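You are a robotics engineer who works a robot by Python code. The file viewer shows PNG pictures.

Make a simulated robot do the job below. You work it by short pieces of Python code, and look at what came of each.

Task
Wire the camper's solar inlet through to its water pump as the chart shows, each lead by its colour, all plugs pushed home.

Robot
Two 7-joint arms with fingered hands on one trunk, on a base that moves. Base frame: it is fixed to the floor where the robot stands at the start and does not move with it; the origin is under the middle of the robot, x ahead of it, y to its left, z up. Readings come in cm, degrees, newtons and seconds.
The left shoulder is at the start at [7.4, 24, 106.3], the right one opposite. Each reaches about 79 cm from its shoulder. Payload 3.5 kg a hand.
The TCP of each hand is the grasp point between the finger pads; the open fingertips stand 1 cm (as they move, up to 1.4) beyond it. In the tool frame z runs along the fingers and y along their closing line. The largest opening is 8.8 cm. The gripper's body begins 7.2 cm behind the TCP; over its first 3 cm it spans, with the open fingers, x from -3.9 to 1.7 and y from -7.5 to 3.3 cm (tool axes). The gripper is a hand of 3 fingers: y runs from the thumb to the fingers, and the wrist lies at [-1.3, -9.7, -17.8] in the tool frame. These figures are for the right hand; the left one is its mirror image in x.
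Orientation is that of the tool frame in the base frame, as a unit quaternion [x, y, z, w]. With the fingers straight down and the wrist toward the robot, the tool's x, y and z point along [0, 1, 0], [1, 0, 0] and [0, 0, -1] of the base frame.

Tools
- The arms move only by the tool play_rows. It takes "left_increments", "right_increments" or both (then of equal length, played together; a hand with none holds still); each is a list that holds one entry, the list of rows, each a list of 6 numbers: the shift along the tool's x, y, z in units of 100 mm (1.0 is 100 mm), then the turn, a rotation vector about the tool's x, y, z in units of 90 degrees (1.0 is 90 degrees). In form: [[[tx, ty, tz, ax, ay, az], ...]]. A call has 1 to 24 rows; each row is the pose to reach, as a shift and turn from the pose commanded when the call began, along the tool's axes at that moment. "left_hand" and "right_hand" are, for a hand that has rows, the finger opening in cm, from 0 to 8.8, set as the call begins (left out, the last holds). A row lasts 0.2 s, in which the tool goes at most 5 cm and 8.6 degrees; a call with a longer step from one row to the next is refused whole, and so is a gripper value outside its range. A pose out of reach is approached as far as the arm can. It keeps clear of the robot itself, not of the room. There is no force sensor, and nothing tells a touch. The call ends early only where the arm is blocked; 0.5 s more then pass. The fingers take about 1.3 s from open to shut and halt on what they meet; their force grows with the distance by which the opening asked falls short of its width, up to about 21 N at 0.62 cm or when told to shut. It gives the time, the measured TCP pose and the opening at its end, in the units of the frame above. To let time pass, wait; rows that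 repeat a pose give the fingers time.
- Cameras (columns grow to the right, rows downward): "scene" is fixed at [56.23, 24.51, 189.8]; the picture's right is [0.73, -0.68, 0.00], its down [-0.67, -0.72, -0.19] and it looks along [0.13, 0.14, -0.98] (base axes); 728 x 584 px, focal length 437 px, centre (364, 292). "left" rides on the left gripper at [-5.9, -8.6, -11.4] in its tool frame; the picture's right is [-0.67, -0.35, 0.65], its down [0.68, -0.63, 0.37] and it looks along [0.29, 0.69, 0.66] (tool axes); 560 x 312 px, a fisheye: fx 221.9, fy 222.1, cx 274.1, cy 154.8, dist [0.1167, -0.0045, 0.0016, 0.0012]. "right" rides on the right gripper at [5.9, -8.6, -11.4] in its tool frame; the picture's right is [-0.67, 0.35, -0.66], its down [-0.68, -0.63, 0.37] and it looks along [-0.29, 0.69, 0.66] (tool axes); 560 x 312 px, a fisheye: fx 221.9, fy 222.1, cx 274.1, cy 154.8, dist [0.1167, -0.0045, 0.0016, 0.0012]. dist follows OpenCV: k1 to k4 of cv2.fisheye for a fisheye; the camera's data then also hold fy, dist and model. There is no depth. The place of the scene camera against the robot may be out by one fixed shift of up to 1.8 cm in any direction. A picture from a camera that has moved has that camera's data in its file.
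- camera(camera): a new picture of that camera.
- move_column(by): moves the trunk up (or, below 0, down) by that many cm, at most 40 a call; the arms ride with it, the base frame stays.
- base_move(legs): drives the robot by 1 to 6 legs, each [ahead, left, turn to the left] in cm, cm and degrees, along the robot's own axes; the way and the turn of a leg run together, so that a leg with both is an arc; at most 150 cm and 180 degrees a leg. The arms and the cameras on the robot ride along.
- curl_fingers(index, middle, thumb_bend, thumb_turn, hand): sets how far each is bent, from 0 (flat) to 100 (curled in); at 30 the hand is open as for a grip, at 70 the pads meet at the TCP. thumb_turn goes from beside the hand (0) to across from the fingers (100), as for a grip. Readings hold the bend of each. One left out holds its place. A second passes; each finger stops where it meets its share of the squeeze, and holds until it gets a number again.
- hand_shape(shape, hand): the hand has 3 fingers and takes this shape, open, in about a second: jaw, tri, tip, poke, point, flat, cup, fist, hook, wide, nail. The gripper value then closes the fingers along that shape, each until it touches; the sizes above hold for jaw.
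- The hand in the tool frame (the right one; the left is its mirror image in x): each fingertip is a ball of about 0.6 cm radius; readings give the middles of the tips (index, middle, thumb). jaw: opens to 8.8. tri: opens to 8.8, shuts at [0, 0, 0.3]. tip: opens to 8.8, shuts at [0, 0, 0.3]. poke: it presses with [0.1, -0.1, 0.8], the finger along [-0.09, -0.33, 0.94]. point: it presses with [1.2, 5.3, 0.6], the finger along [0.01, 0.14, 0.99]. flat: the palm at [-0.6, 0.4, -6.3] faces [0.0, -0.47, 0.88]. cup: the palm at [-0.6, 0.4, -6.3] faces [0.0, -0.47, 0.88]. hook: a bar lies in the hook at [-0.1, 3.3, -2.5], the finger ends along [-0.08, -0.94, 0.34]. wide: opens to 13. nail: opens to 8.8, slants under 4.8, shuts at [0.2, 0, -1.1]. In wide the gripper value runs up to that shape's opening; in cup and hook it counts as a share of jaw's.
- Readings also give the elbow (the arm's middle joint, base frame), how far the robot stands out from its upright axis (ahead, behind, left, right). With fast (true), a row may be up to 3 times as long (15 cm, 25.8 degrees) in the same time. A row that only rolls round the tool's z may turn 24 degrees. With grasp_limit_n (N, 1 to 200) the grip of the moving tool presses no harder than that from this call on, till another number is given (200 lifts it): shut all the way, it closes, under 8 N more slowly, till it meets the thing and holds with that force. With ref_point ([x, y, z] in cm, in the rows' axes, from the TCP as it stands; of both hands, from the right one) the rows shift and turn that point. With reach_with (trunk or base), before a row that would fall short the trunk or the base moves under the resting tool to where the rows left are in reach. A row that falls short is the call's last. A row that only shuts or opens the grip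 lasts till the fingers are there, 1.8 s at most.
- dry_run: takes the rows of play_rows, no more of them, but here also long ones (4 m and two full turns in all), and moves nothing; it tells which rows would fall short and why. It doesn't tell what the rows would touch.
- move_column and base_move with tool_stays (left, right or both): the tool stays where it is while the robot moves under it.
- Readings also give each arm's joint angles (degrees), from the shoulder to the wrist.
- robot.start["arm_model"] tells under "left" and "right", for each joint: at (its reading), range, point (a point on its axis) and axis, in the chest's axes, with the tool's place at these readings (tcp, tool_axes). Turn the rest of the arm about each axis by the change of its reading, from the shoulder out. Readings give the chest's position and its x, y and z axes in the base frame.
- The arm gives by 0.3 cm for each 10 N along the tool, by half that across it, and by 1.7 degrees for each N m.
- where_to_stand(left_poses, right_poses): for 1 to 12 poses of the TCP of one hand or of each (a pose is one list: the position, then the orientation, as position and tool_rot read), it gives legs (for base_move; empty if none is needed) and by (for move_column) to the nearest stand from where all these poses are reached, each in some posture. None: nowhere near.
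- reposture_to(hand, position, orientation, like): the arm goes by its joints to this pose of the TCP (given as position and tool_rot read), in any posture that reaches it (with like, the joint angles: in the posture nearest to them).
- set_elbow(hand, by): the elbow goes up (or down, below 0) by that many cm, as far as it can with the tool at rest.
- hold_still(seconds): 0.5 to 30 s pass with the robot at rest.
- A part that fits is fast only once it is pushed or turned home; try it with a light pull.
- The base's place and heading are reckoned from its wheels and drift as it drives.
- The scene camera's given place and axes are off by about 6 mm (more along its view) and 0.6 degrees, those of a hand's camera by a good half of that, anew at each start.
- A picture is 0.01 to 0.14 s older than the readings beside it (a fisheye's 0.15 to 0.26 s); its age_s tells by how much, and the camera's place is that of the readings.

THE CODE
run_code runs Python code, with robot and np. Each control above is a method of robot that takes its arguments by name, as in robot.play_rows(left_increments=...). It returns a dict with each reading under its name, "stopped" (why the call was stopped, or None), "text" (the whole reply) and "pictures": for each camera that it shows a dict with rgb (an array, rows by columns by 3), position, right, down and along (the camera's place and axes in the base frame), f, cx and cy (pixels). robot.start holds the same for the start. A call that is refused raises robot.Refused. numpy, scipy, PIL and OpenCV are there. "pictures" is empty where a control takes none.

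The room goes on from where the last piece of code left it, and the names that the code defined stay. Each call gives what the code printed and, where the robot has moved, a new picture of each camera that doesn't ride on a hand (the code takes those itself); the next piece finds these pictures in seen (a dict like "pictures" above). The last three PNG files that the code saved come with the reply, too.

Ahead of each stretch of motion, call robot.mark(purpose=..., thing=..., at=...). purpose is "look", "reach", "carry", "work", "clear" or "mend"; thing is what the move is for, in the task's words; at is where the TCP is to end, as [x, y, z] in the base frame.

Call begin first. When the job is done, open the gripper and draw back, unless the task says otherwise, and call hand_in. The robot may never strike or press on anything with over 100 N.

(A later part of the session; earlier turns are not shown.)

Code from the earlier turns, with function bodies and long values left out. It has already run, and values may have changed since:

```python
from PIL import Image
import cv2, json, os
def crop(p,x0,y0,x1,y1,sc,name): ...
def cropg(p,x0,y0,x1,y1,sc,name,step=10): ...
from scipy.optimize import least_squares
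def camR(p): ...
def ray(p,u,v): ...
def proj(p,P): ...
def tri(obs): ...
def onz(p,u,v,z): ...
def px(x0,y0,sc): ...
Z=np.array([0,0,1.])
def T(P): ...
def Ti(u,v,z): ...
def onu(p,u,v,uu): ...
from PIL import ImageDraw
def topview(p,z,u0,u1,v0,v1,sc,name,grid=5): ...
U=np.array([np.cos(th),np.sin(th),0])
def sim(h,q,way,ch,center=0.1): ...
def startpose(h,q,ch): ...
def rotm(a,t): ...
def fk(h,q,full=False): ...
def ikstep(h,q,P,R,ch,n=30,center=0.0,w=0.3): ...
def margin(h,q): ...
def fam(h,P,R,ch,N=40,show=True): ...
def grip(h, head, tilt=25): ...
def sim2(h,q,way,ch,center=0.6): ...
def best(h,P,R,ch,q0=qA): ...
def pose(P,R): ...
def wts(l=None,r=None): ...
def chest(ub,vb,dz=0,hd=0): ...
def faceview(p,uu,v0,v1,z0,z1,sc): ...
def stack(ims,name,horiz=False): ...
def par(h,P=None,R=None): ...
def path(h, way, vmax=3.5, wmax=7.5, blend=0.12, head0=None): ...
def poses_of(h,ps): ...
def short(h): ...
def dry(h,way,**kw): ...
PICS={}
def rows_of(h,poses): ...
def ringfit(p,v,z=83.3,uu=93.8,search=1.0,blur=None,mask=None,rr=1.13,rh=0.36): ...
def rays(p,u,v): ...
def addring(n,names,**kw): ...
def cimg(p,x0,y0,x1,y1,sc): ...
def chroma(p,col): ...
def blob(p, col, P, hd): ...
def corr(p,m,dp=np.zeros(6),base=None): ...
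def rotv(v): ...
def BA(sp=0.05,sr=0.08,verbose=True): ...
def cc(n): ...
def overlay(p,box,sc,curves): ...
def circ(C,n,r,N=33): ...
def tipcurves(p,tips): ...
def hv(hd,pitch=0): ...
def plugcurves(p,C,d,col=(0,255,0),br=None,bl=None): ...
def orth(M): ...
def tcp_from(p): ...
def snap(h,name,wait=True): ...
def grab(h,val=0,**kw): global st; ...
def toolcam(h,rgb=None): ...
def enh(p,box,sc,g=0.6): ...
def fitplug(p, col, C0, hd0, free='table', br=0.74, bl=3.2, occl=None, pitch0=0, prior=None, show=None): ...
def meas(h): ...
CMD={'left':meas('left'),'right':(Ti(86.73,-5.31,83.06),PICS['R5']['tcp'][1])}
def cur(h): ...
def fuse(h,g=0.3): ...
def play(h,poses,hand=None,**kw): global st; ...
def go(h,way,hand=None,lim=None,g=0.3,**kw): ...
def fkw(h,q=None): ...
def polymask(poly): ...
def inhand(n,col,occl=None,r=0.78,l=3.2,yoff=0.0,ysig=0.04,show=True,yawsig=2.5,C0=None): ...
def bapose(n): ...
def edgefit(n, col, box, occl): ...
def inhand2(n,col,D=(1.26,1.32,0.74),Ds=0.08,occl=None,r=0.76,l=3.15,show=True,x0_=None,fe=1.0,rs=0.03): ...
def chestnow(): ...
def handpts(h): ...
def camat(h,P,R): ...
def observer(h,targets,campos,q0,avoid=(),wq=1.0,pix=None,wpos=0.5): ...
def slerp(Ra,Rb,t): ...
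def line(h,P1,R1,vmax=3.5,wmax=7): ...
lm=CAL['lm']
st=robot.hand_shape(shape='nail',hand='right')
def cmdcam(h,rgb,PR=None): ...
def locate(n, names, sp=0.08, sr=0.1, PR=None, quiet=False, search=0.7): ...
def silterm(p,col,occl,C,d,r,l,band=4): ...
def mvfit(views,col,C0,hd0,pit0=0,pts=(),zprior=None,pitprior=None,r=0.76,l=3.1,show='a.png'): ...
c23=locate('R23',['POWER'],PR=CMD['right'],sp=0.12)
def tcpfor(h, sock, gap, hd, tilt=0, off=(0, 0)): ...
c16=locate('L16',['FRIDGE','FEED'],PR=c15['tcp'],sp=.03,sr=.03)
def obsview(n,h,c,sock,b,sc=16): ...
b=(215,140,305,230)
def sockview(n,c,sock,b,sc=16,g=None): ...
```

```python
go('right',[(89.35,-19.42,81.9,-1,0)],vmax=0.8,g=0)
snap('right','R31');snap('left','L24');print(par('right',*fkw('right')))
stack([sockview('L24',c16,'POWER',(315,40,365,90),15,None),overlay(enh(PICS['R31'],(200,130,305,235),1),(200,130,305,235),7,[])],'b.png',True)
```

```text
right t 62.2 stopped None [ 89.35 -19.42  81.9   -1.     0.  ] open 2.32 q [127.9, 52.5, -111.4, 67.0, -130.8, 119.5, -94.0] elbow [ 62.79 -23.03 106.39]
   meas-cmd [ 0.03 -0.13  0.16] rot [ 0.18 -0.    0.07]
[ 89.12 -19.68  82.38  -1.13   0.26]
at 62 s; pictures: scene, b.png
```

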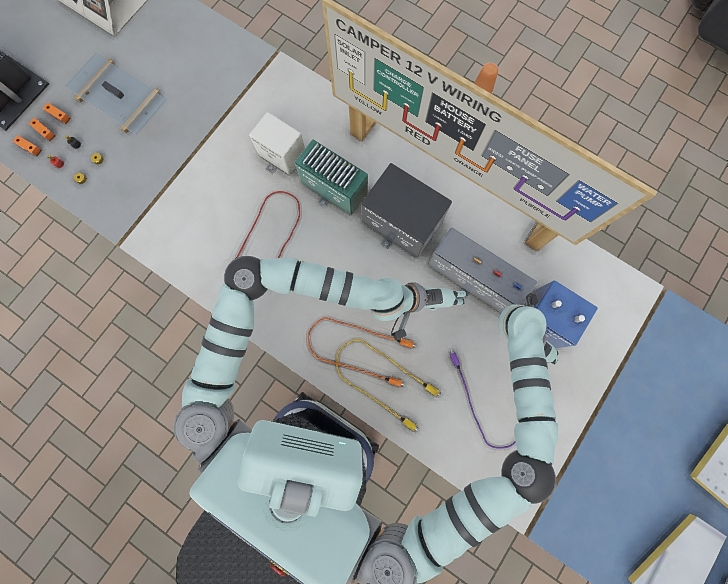

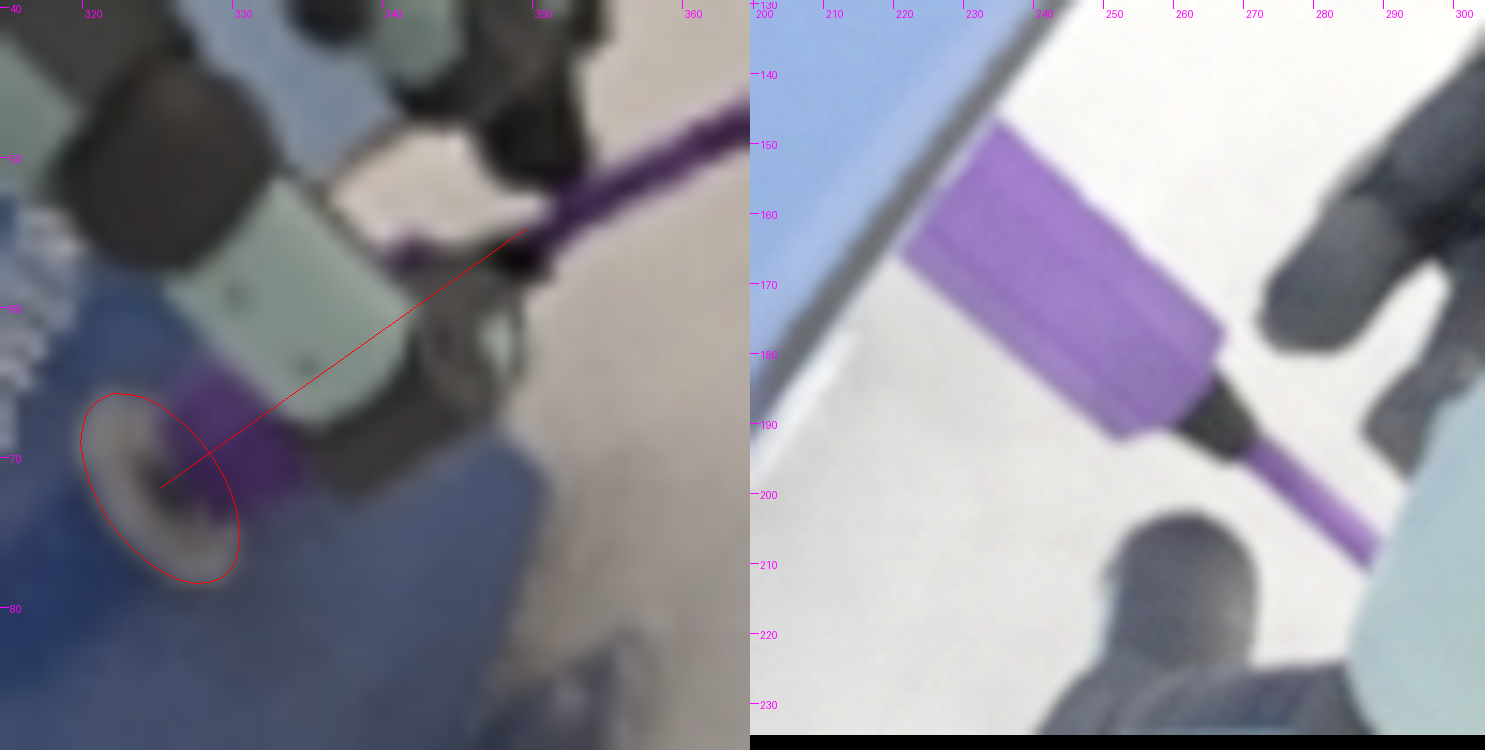

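```python
grab('right',0.55,grasp_limit_n=6)
snap('right','R32');snap('left','L25')
play('right',poses_of('right',[(u,-19.42,81.9,-1,0) for u in(89.55,89.85,90.15,90.45,90.7,90.85)]));short('right');print(st['right_fingertips'],par('right',*fkw('right')))
snap('right','R33');snap('left','L26')
stack([sockview(n,c16,'POWER',(315,40,365,90),14,0) for n in('L25','L26')],'b.png',True)
b=(200,130,305,235);stack([overlay(enh(PICS[n],b,1),b,7,[]) for n in('R32','R33')],'a.png',True)
```

```text
right t 63.7 stopped None [ 89.35 -19.42  81.9   -1.     0.  ] open 0.57 q [127.9, 52.5, -111.4, 66.9, -130.7, 119.5, -94.1] elbow [ 62.79 -23.03 106.39]
[[0.34, 0.62, -1.15], [-0.8, -0.3, -4.07], [0.19, -0.95, -1.25]]
right t 65.5 stopped None [ 90.85 -19.42  81.9   -1.     0.  ] open 0.54 q [126.7, 49.6, -111.5, 60.9, -130.1, 118.6, -96.8] elbow [ 63.45 -21.96 105.6 ]
[[0.26, 0.87, -0.97], [-0.7, -0.3, -3.91], [-0.43, -1.1, -1.06]] [ 90.18 -19.6   82.31  -0.97   0.17]
at 65 s; pictures: scene, b.png, a.png
```

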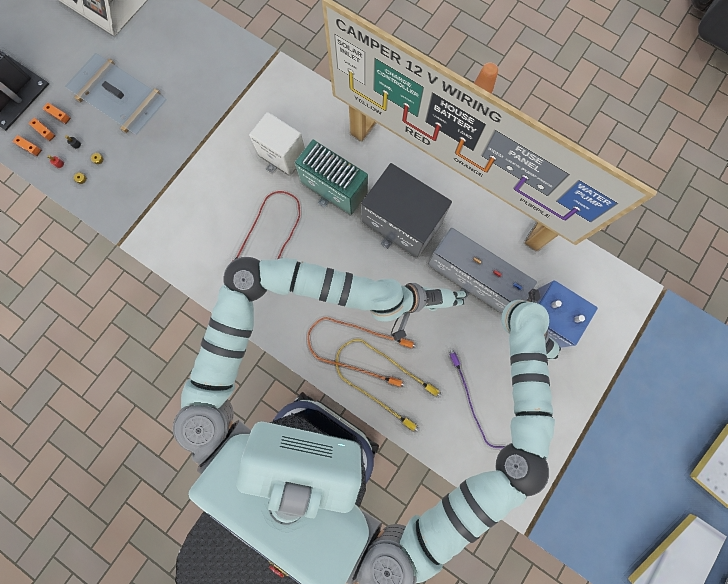

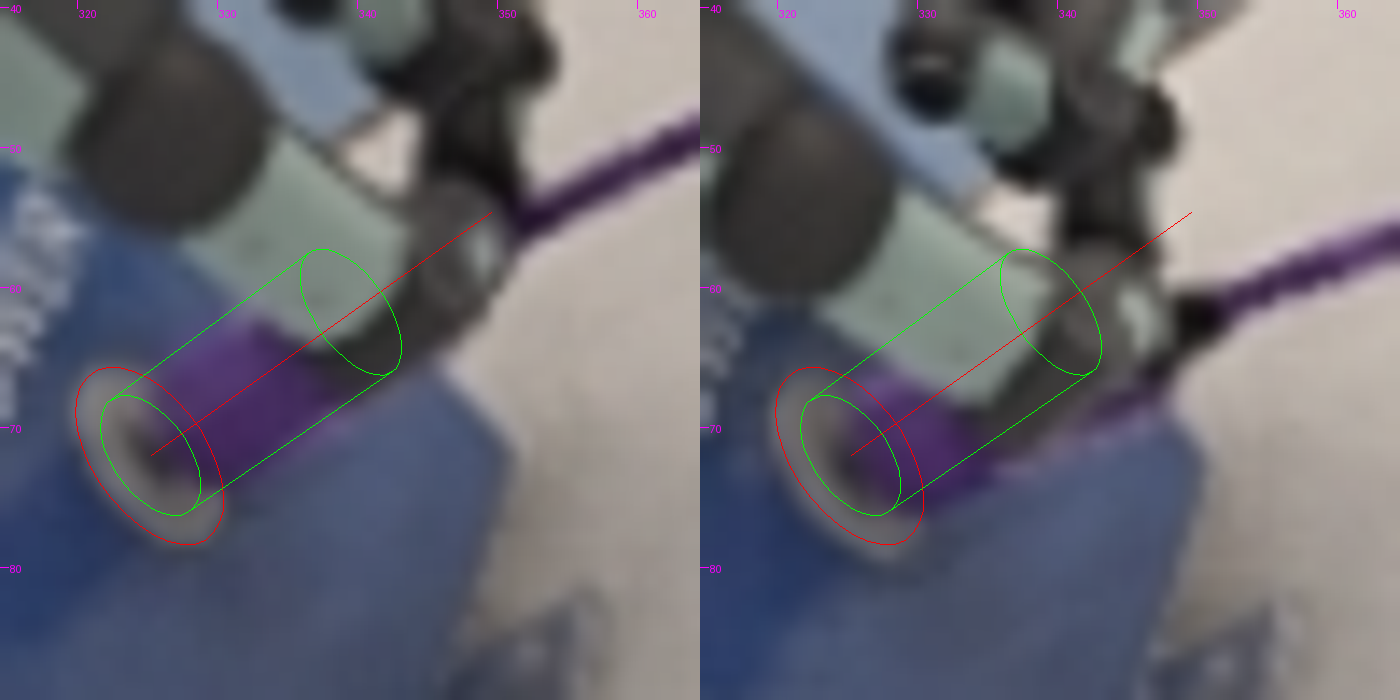

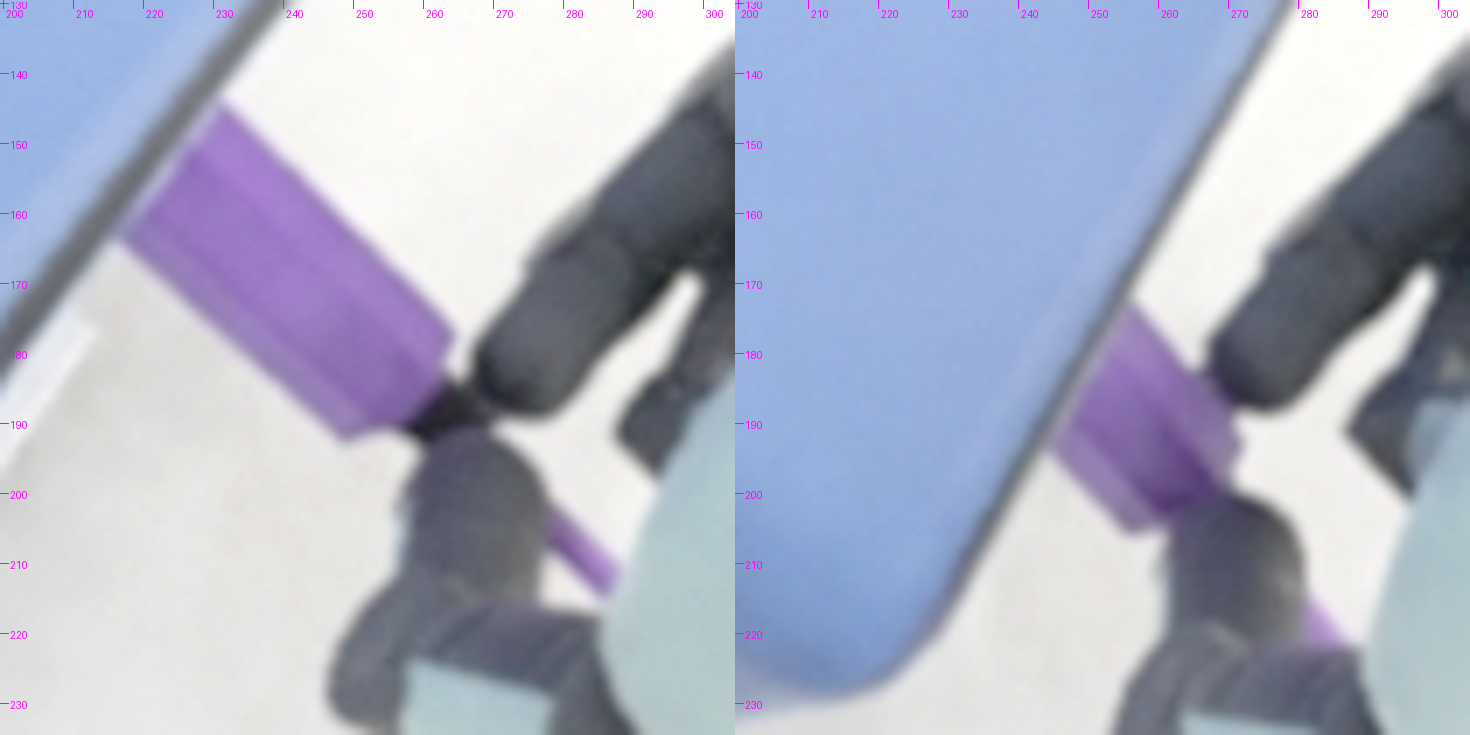

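```python
play('right',poses_of('right',[(u,-19.42,81.9,-1,0) for u in(90.4,89.8,89.2,88.6,88.3)]),hand=2.4);short('right');print(st['right_fingertips'],par('right',*fkw('right')))
snap('right','R34');snap('left','L27')
stack([sockview(n,c16,'POWER',(315,40,365,90),14,0) for n in('L24','L27')],'b.png',True)
b=(170,95,305,235);stack([overlay(enh(PICS[n],b,1),b,7,[]) for n in('R34',)],'a.png',True)
```

```text
right t 66.8 stopped None [ 88.3  -19.42  81.9   -1.     0.  ] open 2.46 q [128.7, 54.4, -111.7, 71.3, -130.8, 119.7, -91.9] elbow [ 62.16 -23.49 106.44]
[[0.23, 1.76, -0.99], [-0.7, -0.3, -3.91], [0.26, -1.87, -1.14]] [ 88.13 -19.66  82.41  -1.04   0.21]
at 67 s; pictures: scene, b.png, a.png
```

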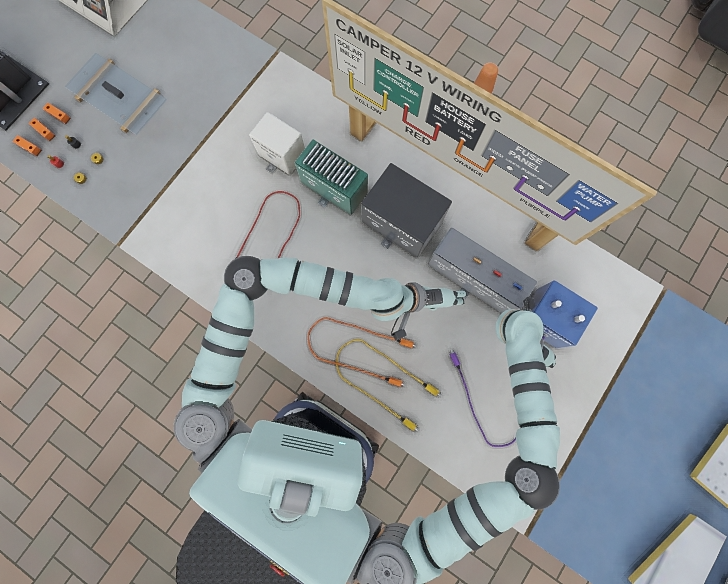

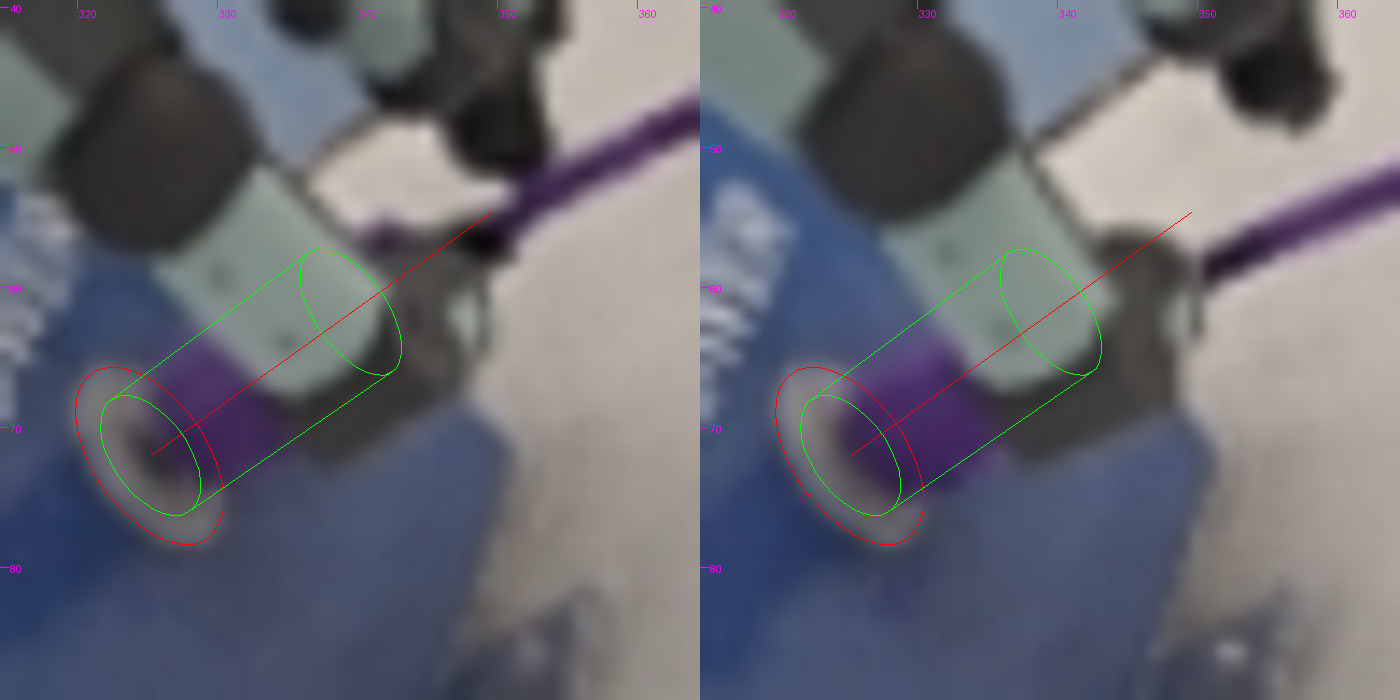

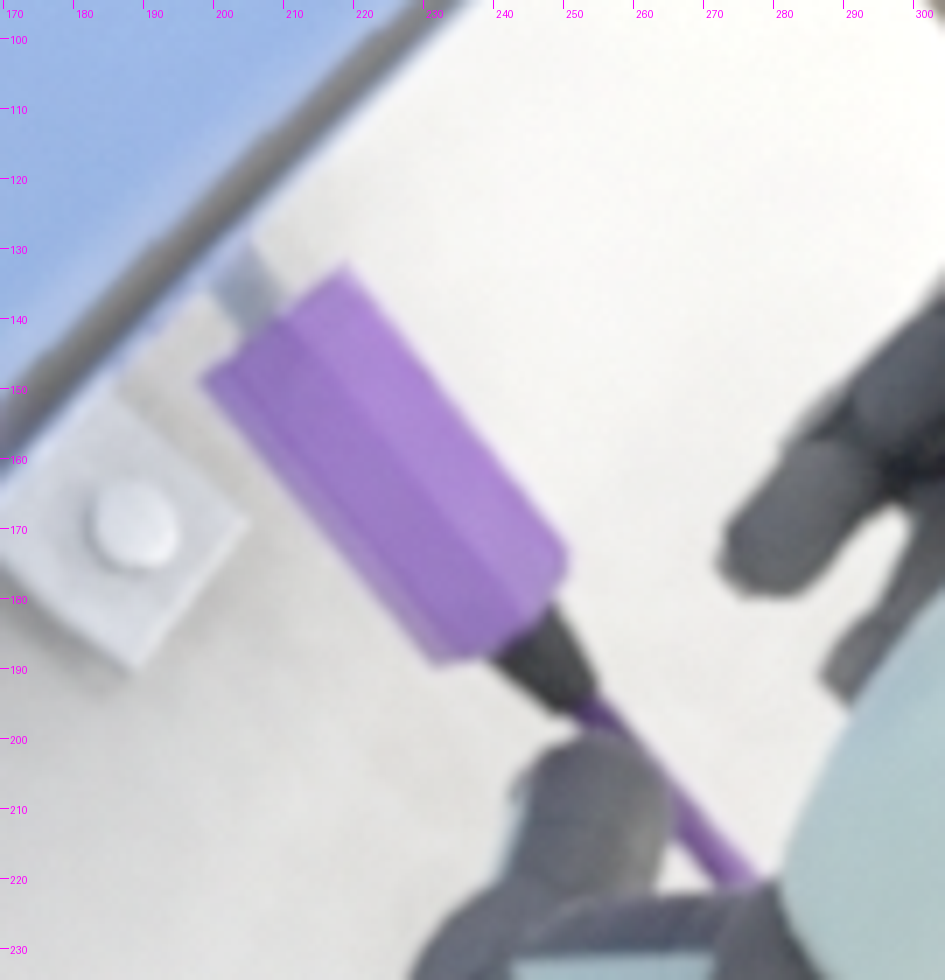

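```python
snap('right','R35');snap('left','L28')
b=(170,95,305,250);stack([overlay(enh(PICS[n],b,1),b,5.5,[]) for n in('R34','R35')],'a.png',True)
stack([sockview(n,c16,'POWER',(310,20,390,90),9,0) for n in('L27','L28')],'b.png',True)
crop(PICS['R35'],0,0,560,312,2.5,'r.png')
```

```text
at 67 s; pictures: a.png, b.png, r.png
```

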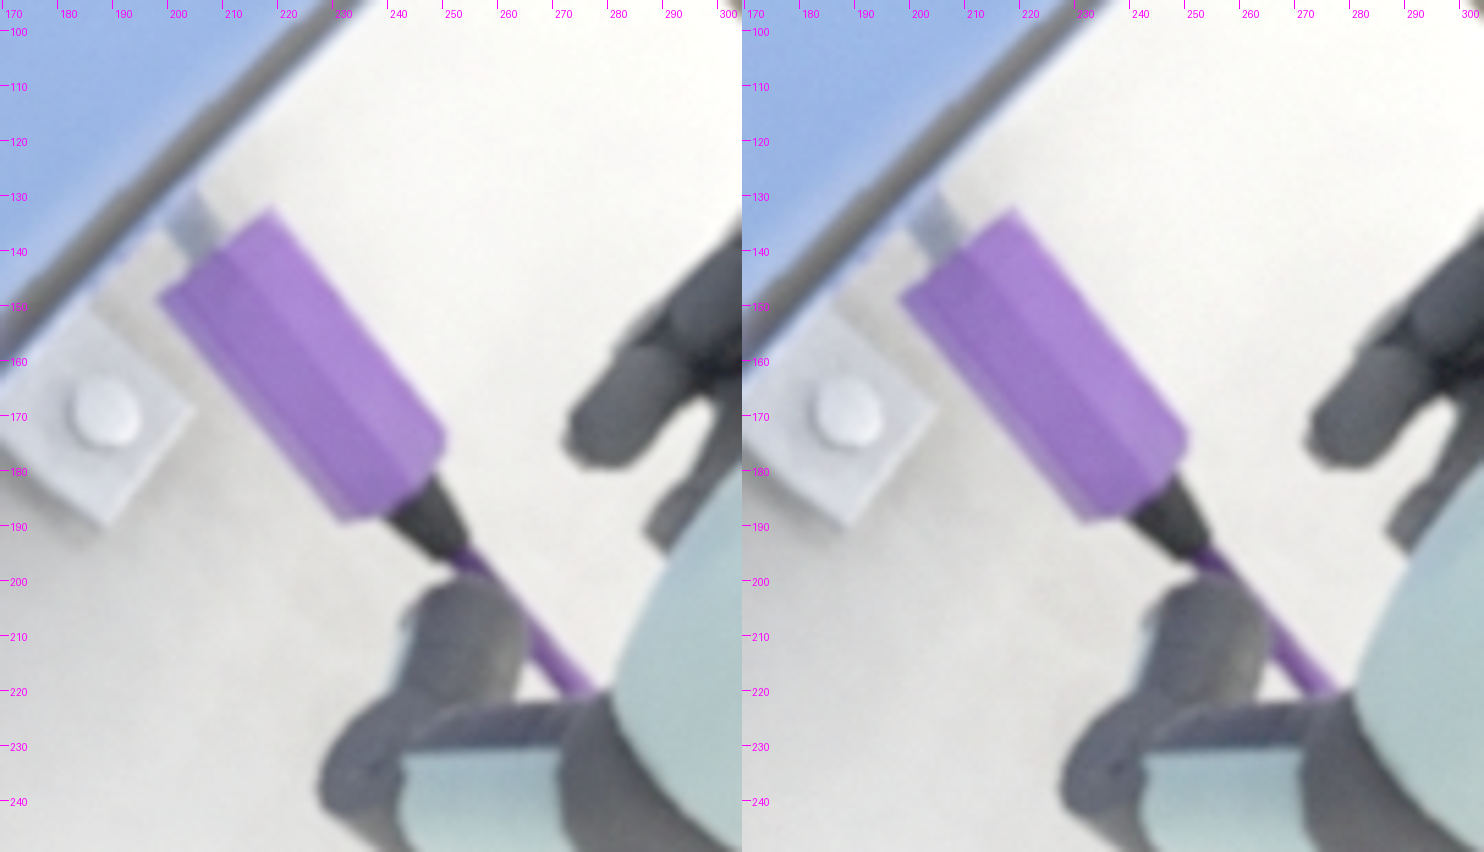

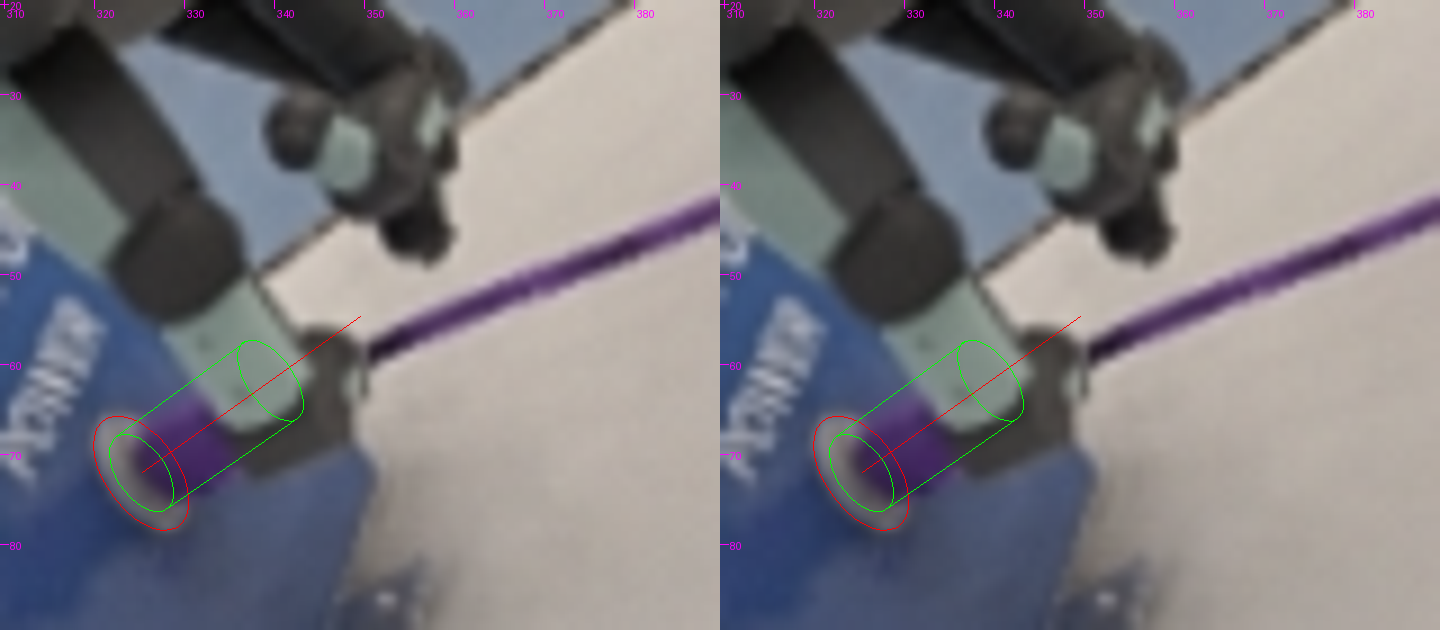

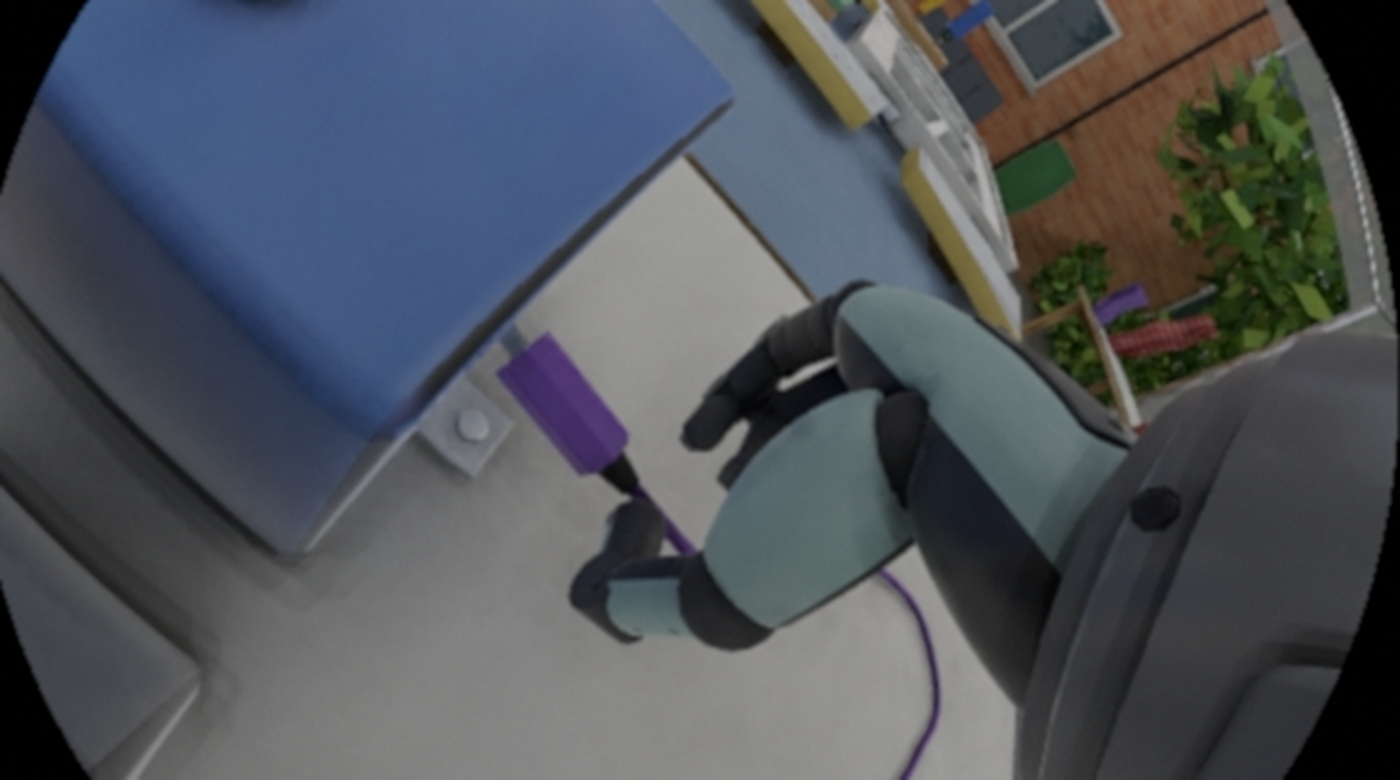

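```python
def withrgb(c,n): c=dict(c);c['rgb']=PICS[n]['rgb'];return c
c35=cmdcam('right',PICS['R35']['rgb'])
ocL=polymask([(310,40),(337,48),(350,56),(351,68),(338,74),(333,66),(328,58),(310,58)])
print('now');F,d=mvfit([(c35,None),(withrgb(c16,'L28'),ocL)],'purple',lm['POWER']-2.2*U-0.3*Z,0,8,pts=[(withrgb(c16,'L28'),-4.1,np.array([349.3,59.6]),1.0)],l=3.05,r=.75)
print('axis at face',T(F+d*(lm['POWER']-F)@U/(d@U)),'socket',T(lm['POWER']))
c31=cmdcam('right',PICS['R31']['rgb'],(Ti(89.35,-19.42,81.9),grip('right',-1,0)))
ocR=polymask([(180,100),(262,100),(236,146),(221,166),(190,200)])
ocL=polymask([(310,40),(333,48),(342,55),(351,56),(351,68),(338,74),(333,68),(326,59),(310,58)])
print('before');F,d=mvfit([(c31,ocR),(withrgb(c16,'L24'),ocL)],'purple',lm['POWER']-2.2*U,0,2,pts=[(withrgb(c16,'L24'),-4.1,np.array([349.7,56.2]),1.0)],l=3.05,r=.75,show='b.png')
print('axis at face',T(F+d*(lm['POWER']-F)@U/(d@U)))
```

```text
now
C [ 91.94 -18.75  82.95] hd,pitch [-0.56 12.48] r,l [0.75 3.07] front [ 93.44 -18.76  83.28] tip [ 94.33 -18.77  83.48]
axis at face [ 94.51 -18.1   84.17] socket [ 94.28 -19.37  83.07]
before
C [ 91.86 -19.23  82.91] hd,pitch [ 9.93 11.3 ] r,l [0.72 3.05] front [ 93.33 -18.97  83.21] tip [ 94.22 -18.81  83.39]
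axis at face [ 94.42 -18.3   84.11]
at 67 s; pictures: a.png, b.png
```

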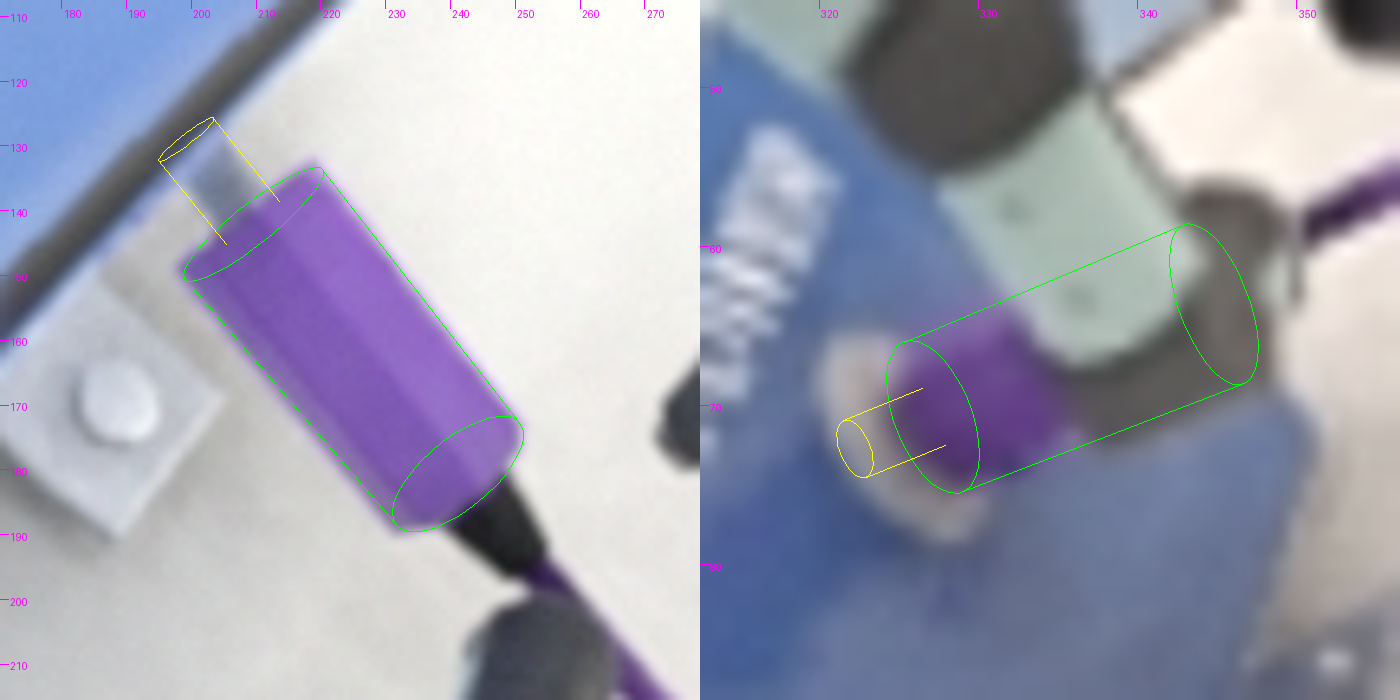

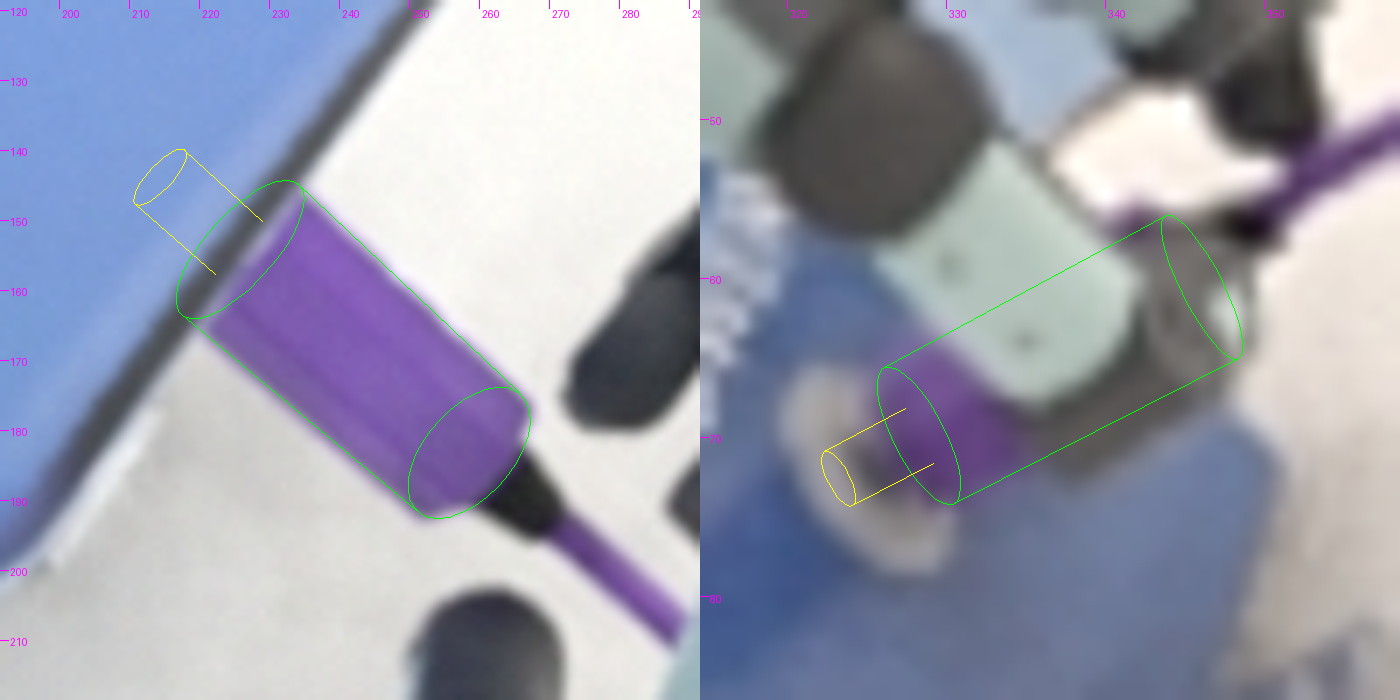

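```python
def tile(items,name,half=14,sc=12):
    ims=[]
    for n,(u,v) in items:
        p=PICS[n];b=(max(int(u)-half,0),max(int(v)-half,0),min(int(u)+half,560),min(int(v)+half,312));im=overlay(enh(p,b,1,1),b,sc,[]);ImageDraw.Draw(im).text((60,30),n,fill=(255,0,0));ims.append(im)
    rows=[ims[i:i+4] for i in range(0,len(ims),4)];W=2*half*sc
    o=Image.new('RGB',(W*4,W*len(rows)))
    for i,r in enumerate(rows):
        for j,im in enumerate(r):o.paste(im,(j*W,i*W))
    o.save(name)
tile([('R10',(176,184)),('R23',(172,152)),('R35',(193,176)),('L3',(350,87)),('R10',(224,52)),('R23',(268,14)),('R35',(290,40)),('L3',(309,34))],'a.png',18,10)
tile([('R10',(115,226)),('R23',(91,190)),('R35',(118,221)),('R31',(135,235)),('R31',(303,57)),('R24',(315,62)),('R25',(326,72)),('R16',(278,126))],'b.png',18,10)
```

```text
at 67 s; pictures: a.png, b.png
```

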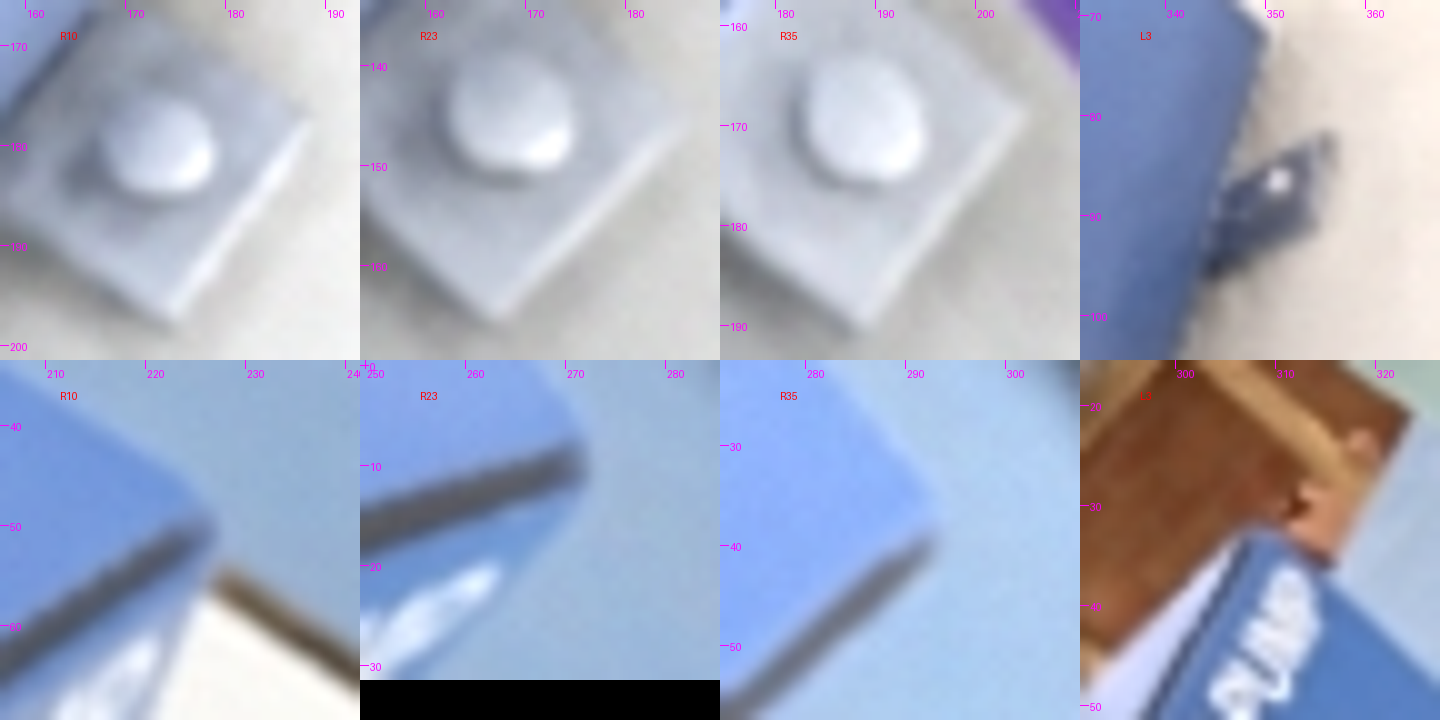

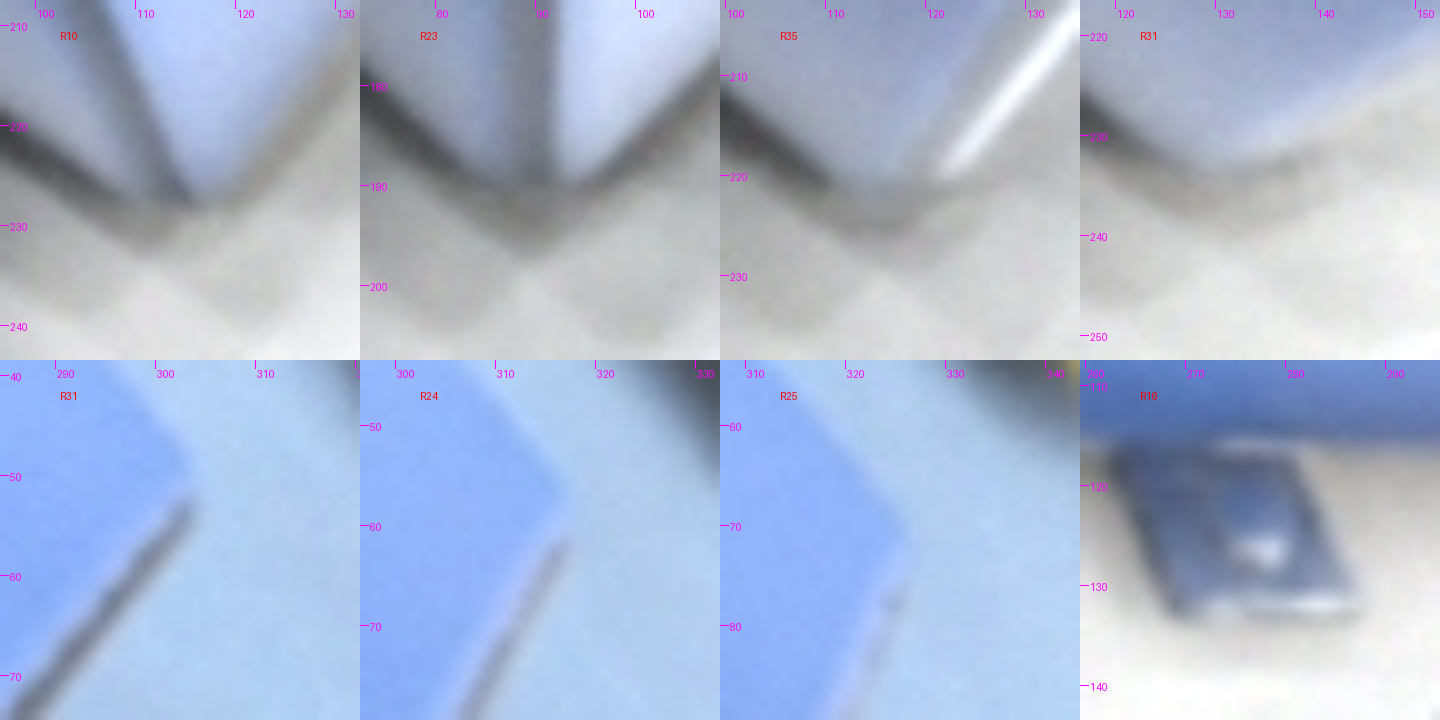

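```python
c10=cc('R10');c16r=locate('R16',['POWER','FRIDGE','PUMP'],PR=(Ti(84.9,-13.3,81),grip('right',43,16)),quiet=True)
FE={'screw':[(c10,173.4,179.6),(c23,168.7,144.7),(c16r,277.3,123.8)],'br1':[(c10,174.7,197.3),(c23,167.0,165.3),(c16r,269.3,133)],'top':[(c10,227,50.3),(c23,272,10.0),(withrgb(c16,'L3'),308.7,32.6)]}
X={}
for k,o in FE.items(): X[k],e=tri(o);print(k,T(X[k]),e)
def pnp(h,PR,obs,sp=.3,sr=.4):
    P,R=PR;f=lambda x:np.r_[np.concatenate([(proj(camat(h,P+x[:3],rotv(x[3:])@R),Xk)-uv)/s for Xk,uv,s in obs]),x[:3]/sp,x[3:]/sr]
    so=least_squares(f,np.zeros(6),x_scale=.1);x=so.x;print('shift',T(x[:3]),'rot',T(x[3:]),'res',so.fun[:-6]);c=camat(h,P+x[:3],rotv(x[3:])@R);c['tcp']=(P+x[:3],rotv(x[3:])@R);return c
def farobs(ref,n):
    a=cv2.cvtColor(ref['rgb'],cv2.COLOR_RGB2GRAY);b=cv2.cvtColor(PICS[n]['rgb'],cv2.COLOR_RGB2GRAY)
    m=np.zeros_like(a);m[10:125,400:505]=255;p0=cv2.goodFeaturesToTrack(a,25,0.05,8,mask=m);p1,ok,err=cv2.calcOpticalFlowPyrLK(a,b,p0,None,winSize=(15,15),maxLevel=2)
    return [(ray(ref,*q0[0])[0]+ray(ref,*q0[0])[1]*500,q1[0],1.0) for q0,q1,o in zip(p0,p1,ok) if o][:14]
X23={k:(lambda o,d:o+d*((X[k]-o)@d))(*ray(*FE[k][1])) for k in FE}
c35=pnp('right',CMD['right'],[(X23['screw'],np.array([189.0,169.2]),.3),(X23['br1'],np.array([188.7,190.3]),.5),(X23['top'],np.array([292.8,38.6]),1.0)]+farobs(c23,'R35'));c35['rgb']=PICS['R35']['rgb']
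S=lm['POWER'];b=(170,95,285,215)
stack([overlay(enh(c35,b,1),b,8,[(np.array([S-5*U,S+U]),(255,0,0)),(circ(S,U,1.11),(255,0,0)),(circ(S,U,.32),(255,0,0))])],'a.png')
```

```text
screw [ 93.09 -19.4   78.57] [0.03, 0.04, 0.01]
br1 [ 92.18 -18.26  78.21] [0.04, 0.03, 0.04]
top [ 94.38 -24.64  88.45] [0.09, 0.04, 0.06]
shift [ 0.11 -0.25 -0.1 ] rot [ 0.02 -0.44  0.08] res [ 0.21  0.4  -0.53 -0.85  0.28  0.23 -0.24 -0.05 -0.13  0.72  0.11  0.09 -2.11 -4.69  0.15  0.35 -0.05  0.85  0.19  0.07  0.09  0.96 -0.23  0.08
  0.07 -0.38  0.32 -0.01  0.81  0.73  0.76  0.57 -0.1   0.22]
at 67 s; pictures: a.png
```

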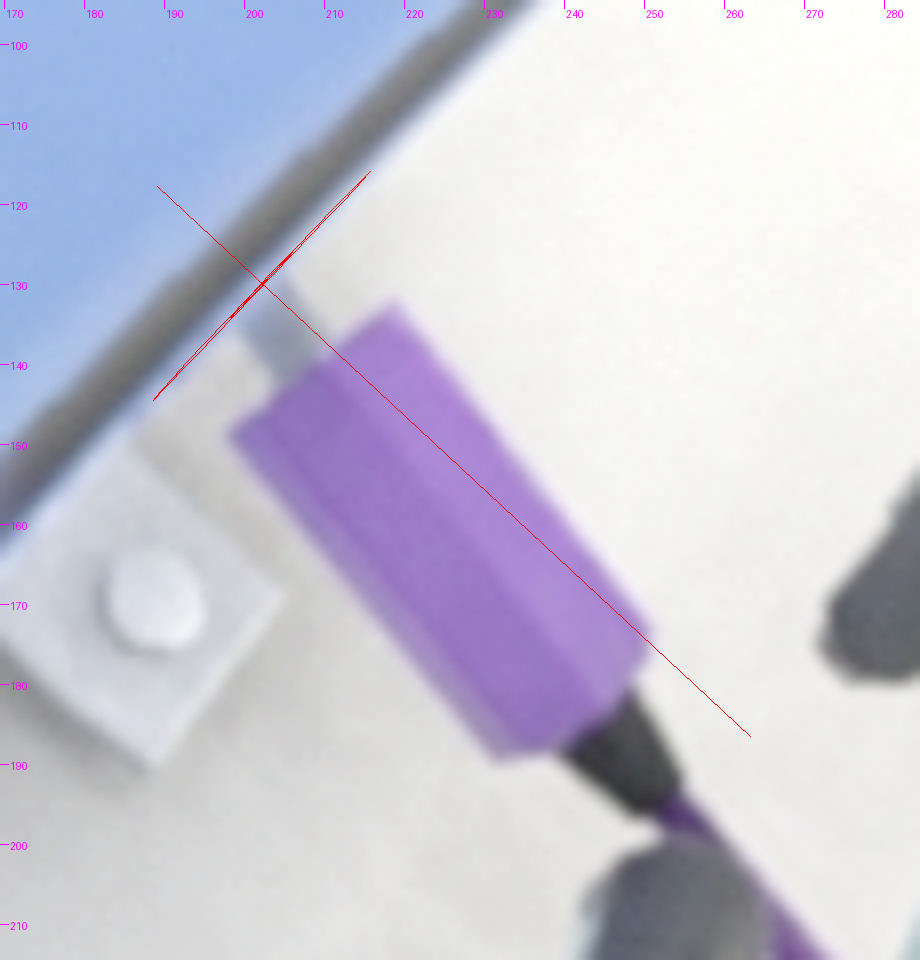

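```python
def chroma(p,col):
    g=p['rgb'].astype(float);R_,G_,B_=g[...,0],g[...,1],g[...,2]
    if col=='purple': return np.maximum(np.minimum(R_*1.0-G_,(B_-G_)*0.6),0)*1.6
    if col=='orange': return R_-B_
    if col=='yellow': return (R_+G_)/2-B_
    if col=='red': return R_-(G_+B_)/2
ocL=polymask([(310,40),(337,48),(350,56),(351,68),(338,74),(334,68),(331,62),(328,58),(310,58)])
cL=withrgb(c16,'L28')
F,d=mvfit([(c35,None),(cL,ocL)],'purple',lm['POWER']-2.2*U-0.3*Z,0,8,pts=[(cL,-4.3,np.array([350.5,59.0]),0.5)],l=3.05,r=.75)
print('axis at face',T(F+d*((lm['POWER']-F)@U)/(d@U)),'socket',T(lm['POWER']))
Fp,dp=F,d
```

```text
C [ 92.07 -18.96  82.94] hd,pitch [-5.05  7.41] r,l [0.75 3.05] front [ 93.58 -19.09  83.14] tip [ 94.49 -19.17  83.26]
axis at face [ 94.28 -19.15  83.23] socket [ 94.28 -19.37  83.07]
at 67 s; pictures: a.png
```

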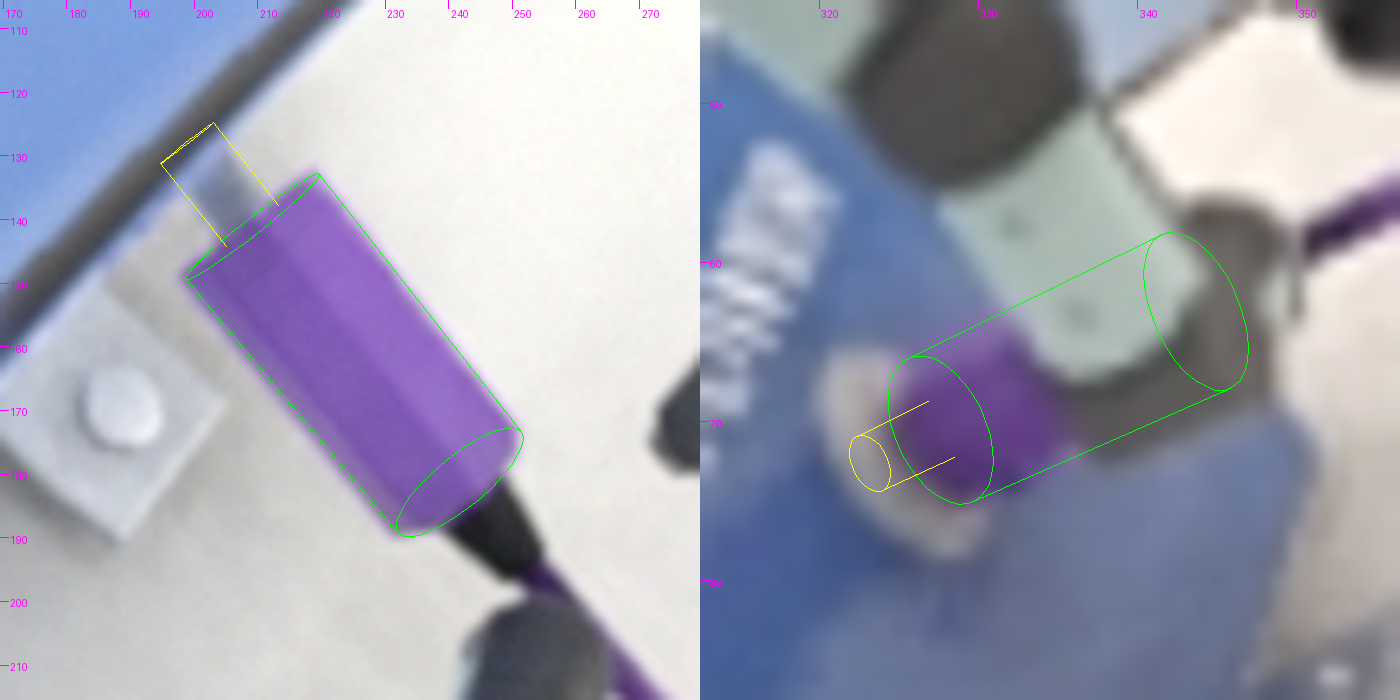

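```python
CMD['right']=c35['tcp']
Cp=Ti(92.1,-19.08,82.8);Rg=grip('right',-4.5,16);Pg=Cp-Rg@np.array([0.35,-0.2,-0.1]);print(T(Pg))
robot.mark(purpose='mend',thing='purple plug, grip deeper to push it home',at=Pg.tolist())
go('right',[(90.3,-19.2,85.2,-4.5,16)],vmax=1.5,wmax=6,g=0)
st=robot.hand_shape(shape='jaw',hand='right')
play('right',poses_of('right',[(90.3,-19.2,85.2,-4.5,16),(90.5,-19.2,85.0,-4.5,16),(90.9,-19.22,84.5,-4.5,16),(91.4,-19.24,83.7,-4.5,16),(*T(Pg+0.3*Z),-4.5,16),(*T(Pg),-4.5,16)]),hand=3.0,grasp_limit_n=200);short('right');fuse('right',0)
snap('right','R36');snap('left','L29');print(st['right_fingertips'])
p=cmdcam('right',PICS['R36']['rgb']);p['tcp']=CMD['right'];b=(200,130,310,240)
stack([overlay(enh(p,b,1),b,7,[(np.array([S-5*U,S]),(255,0,0)),(circ(S,U,1.11),(255,0,0))]),sockview('L29',c16,'POWER',(310,30,370,90),12)],'a.png',True)
```

```text
[ 91.78 -19.26  82.61]
right t 68.3 stopped None [ 90.3 -19.2  85.2  -4.5  16. ] open 2.44 q [130.1, 58.4, -106.6, 78.5, -139.2, 118.1, -77.0] elbow [ 61.4  -25.58 107.62]
   meas-cmd [-0.12 -0.02  0.2 ] rot [0.16 0.46 0.2 ]
right t 71.9 stopped None [ 91.78 -19.26  82.61  -4.5   16.  ] open 3.0 q [126.2, 55.7, -105.8, 74.4, -139.1, 114.9, -75.6] elbow [ 62.5  -24.24 105.64]
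   meas-cmd [-0.25  0.13  0.16] rot [0.17 0.55 0.08]
[[0.51, 2.09, 0.39], [-0.99, 2.11, 0.28], [-0.02, -2.07, 0.15]]
at 72 s; pictures: scene, a.png
```

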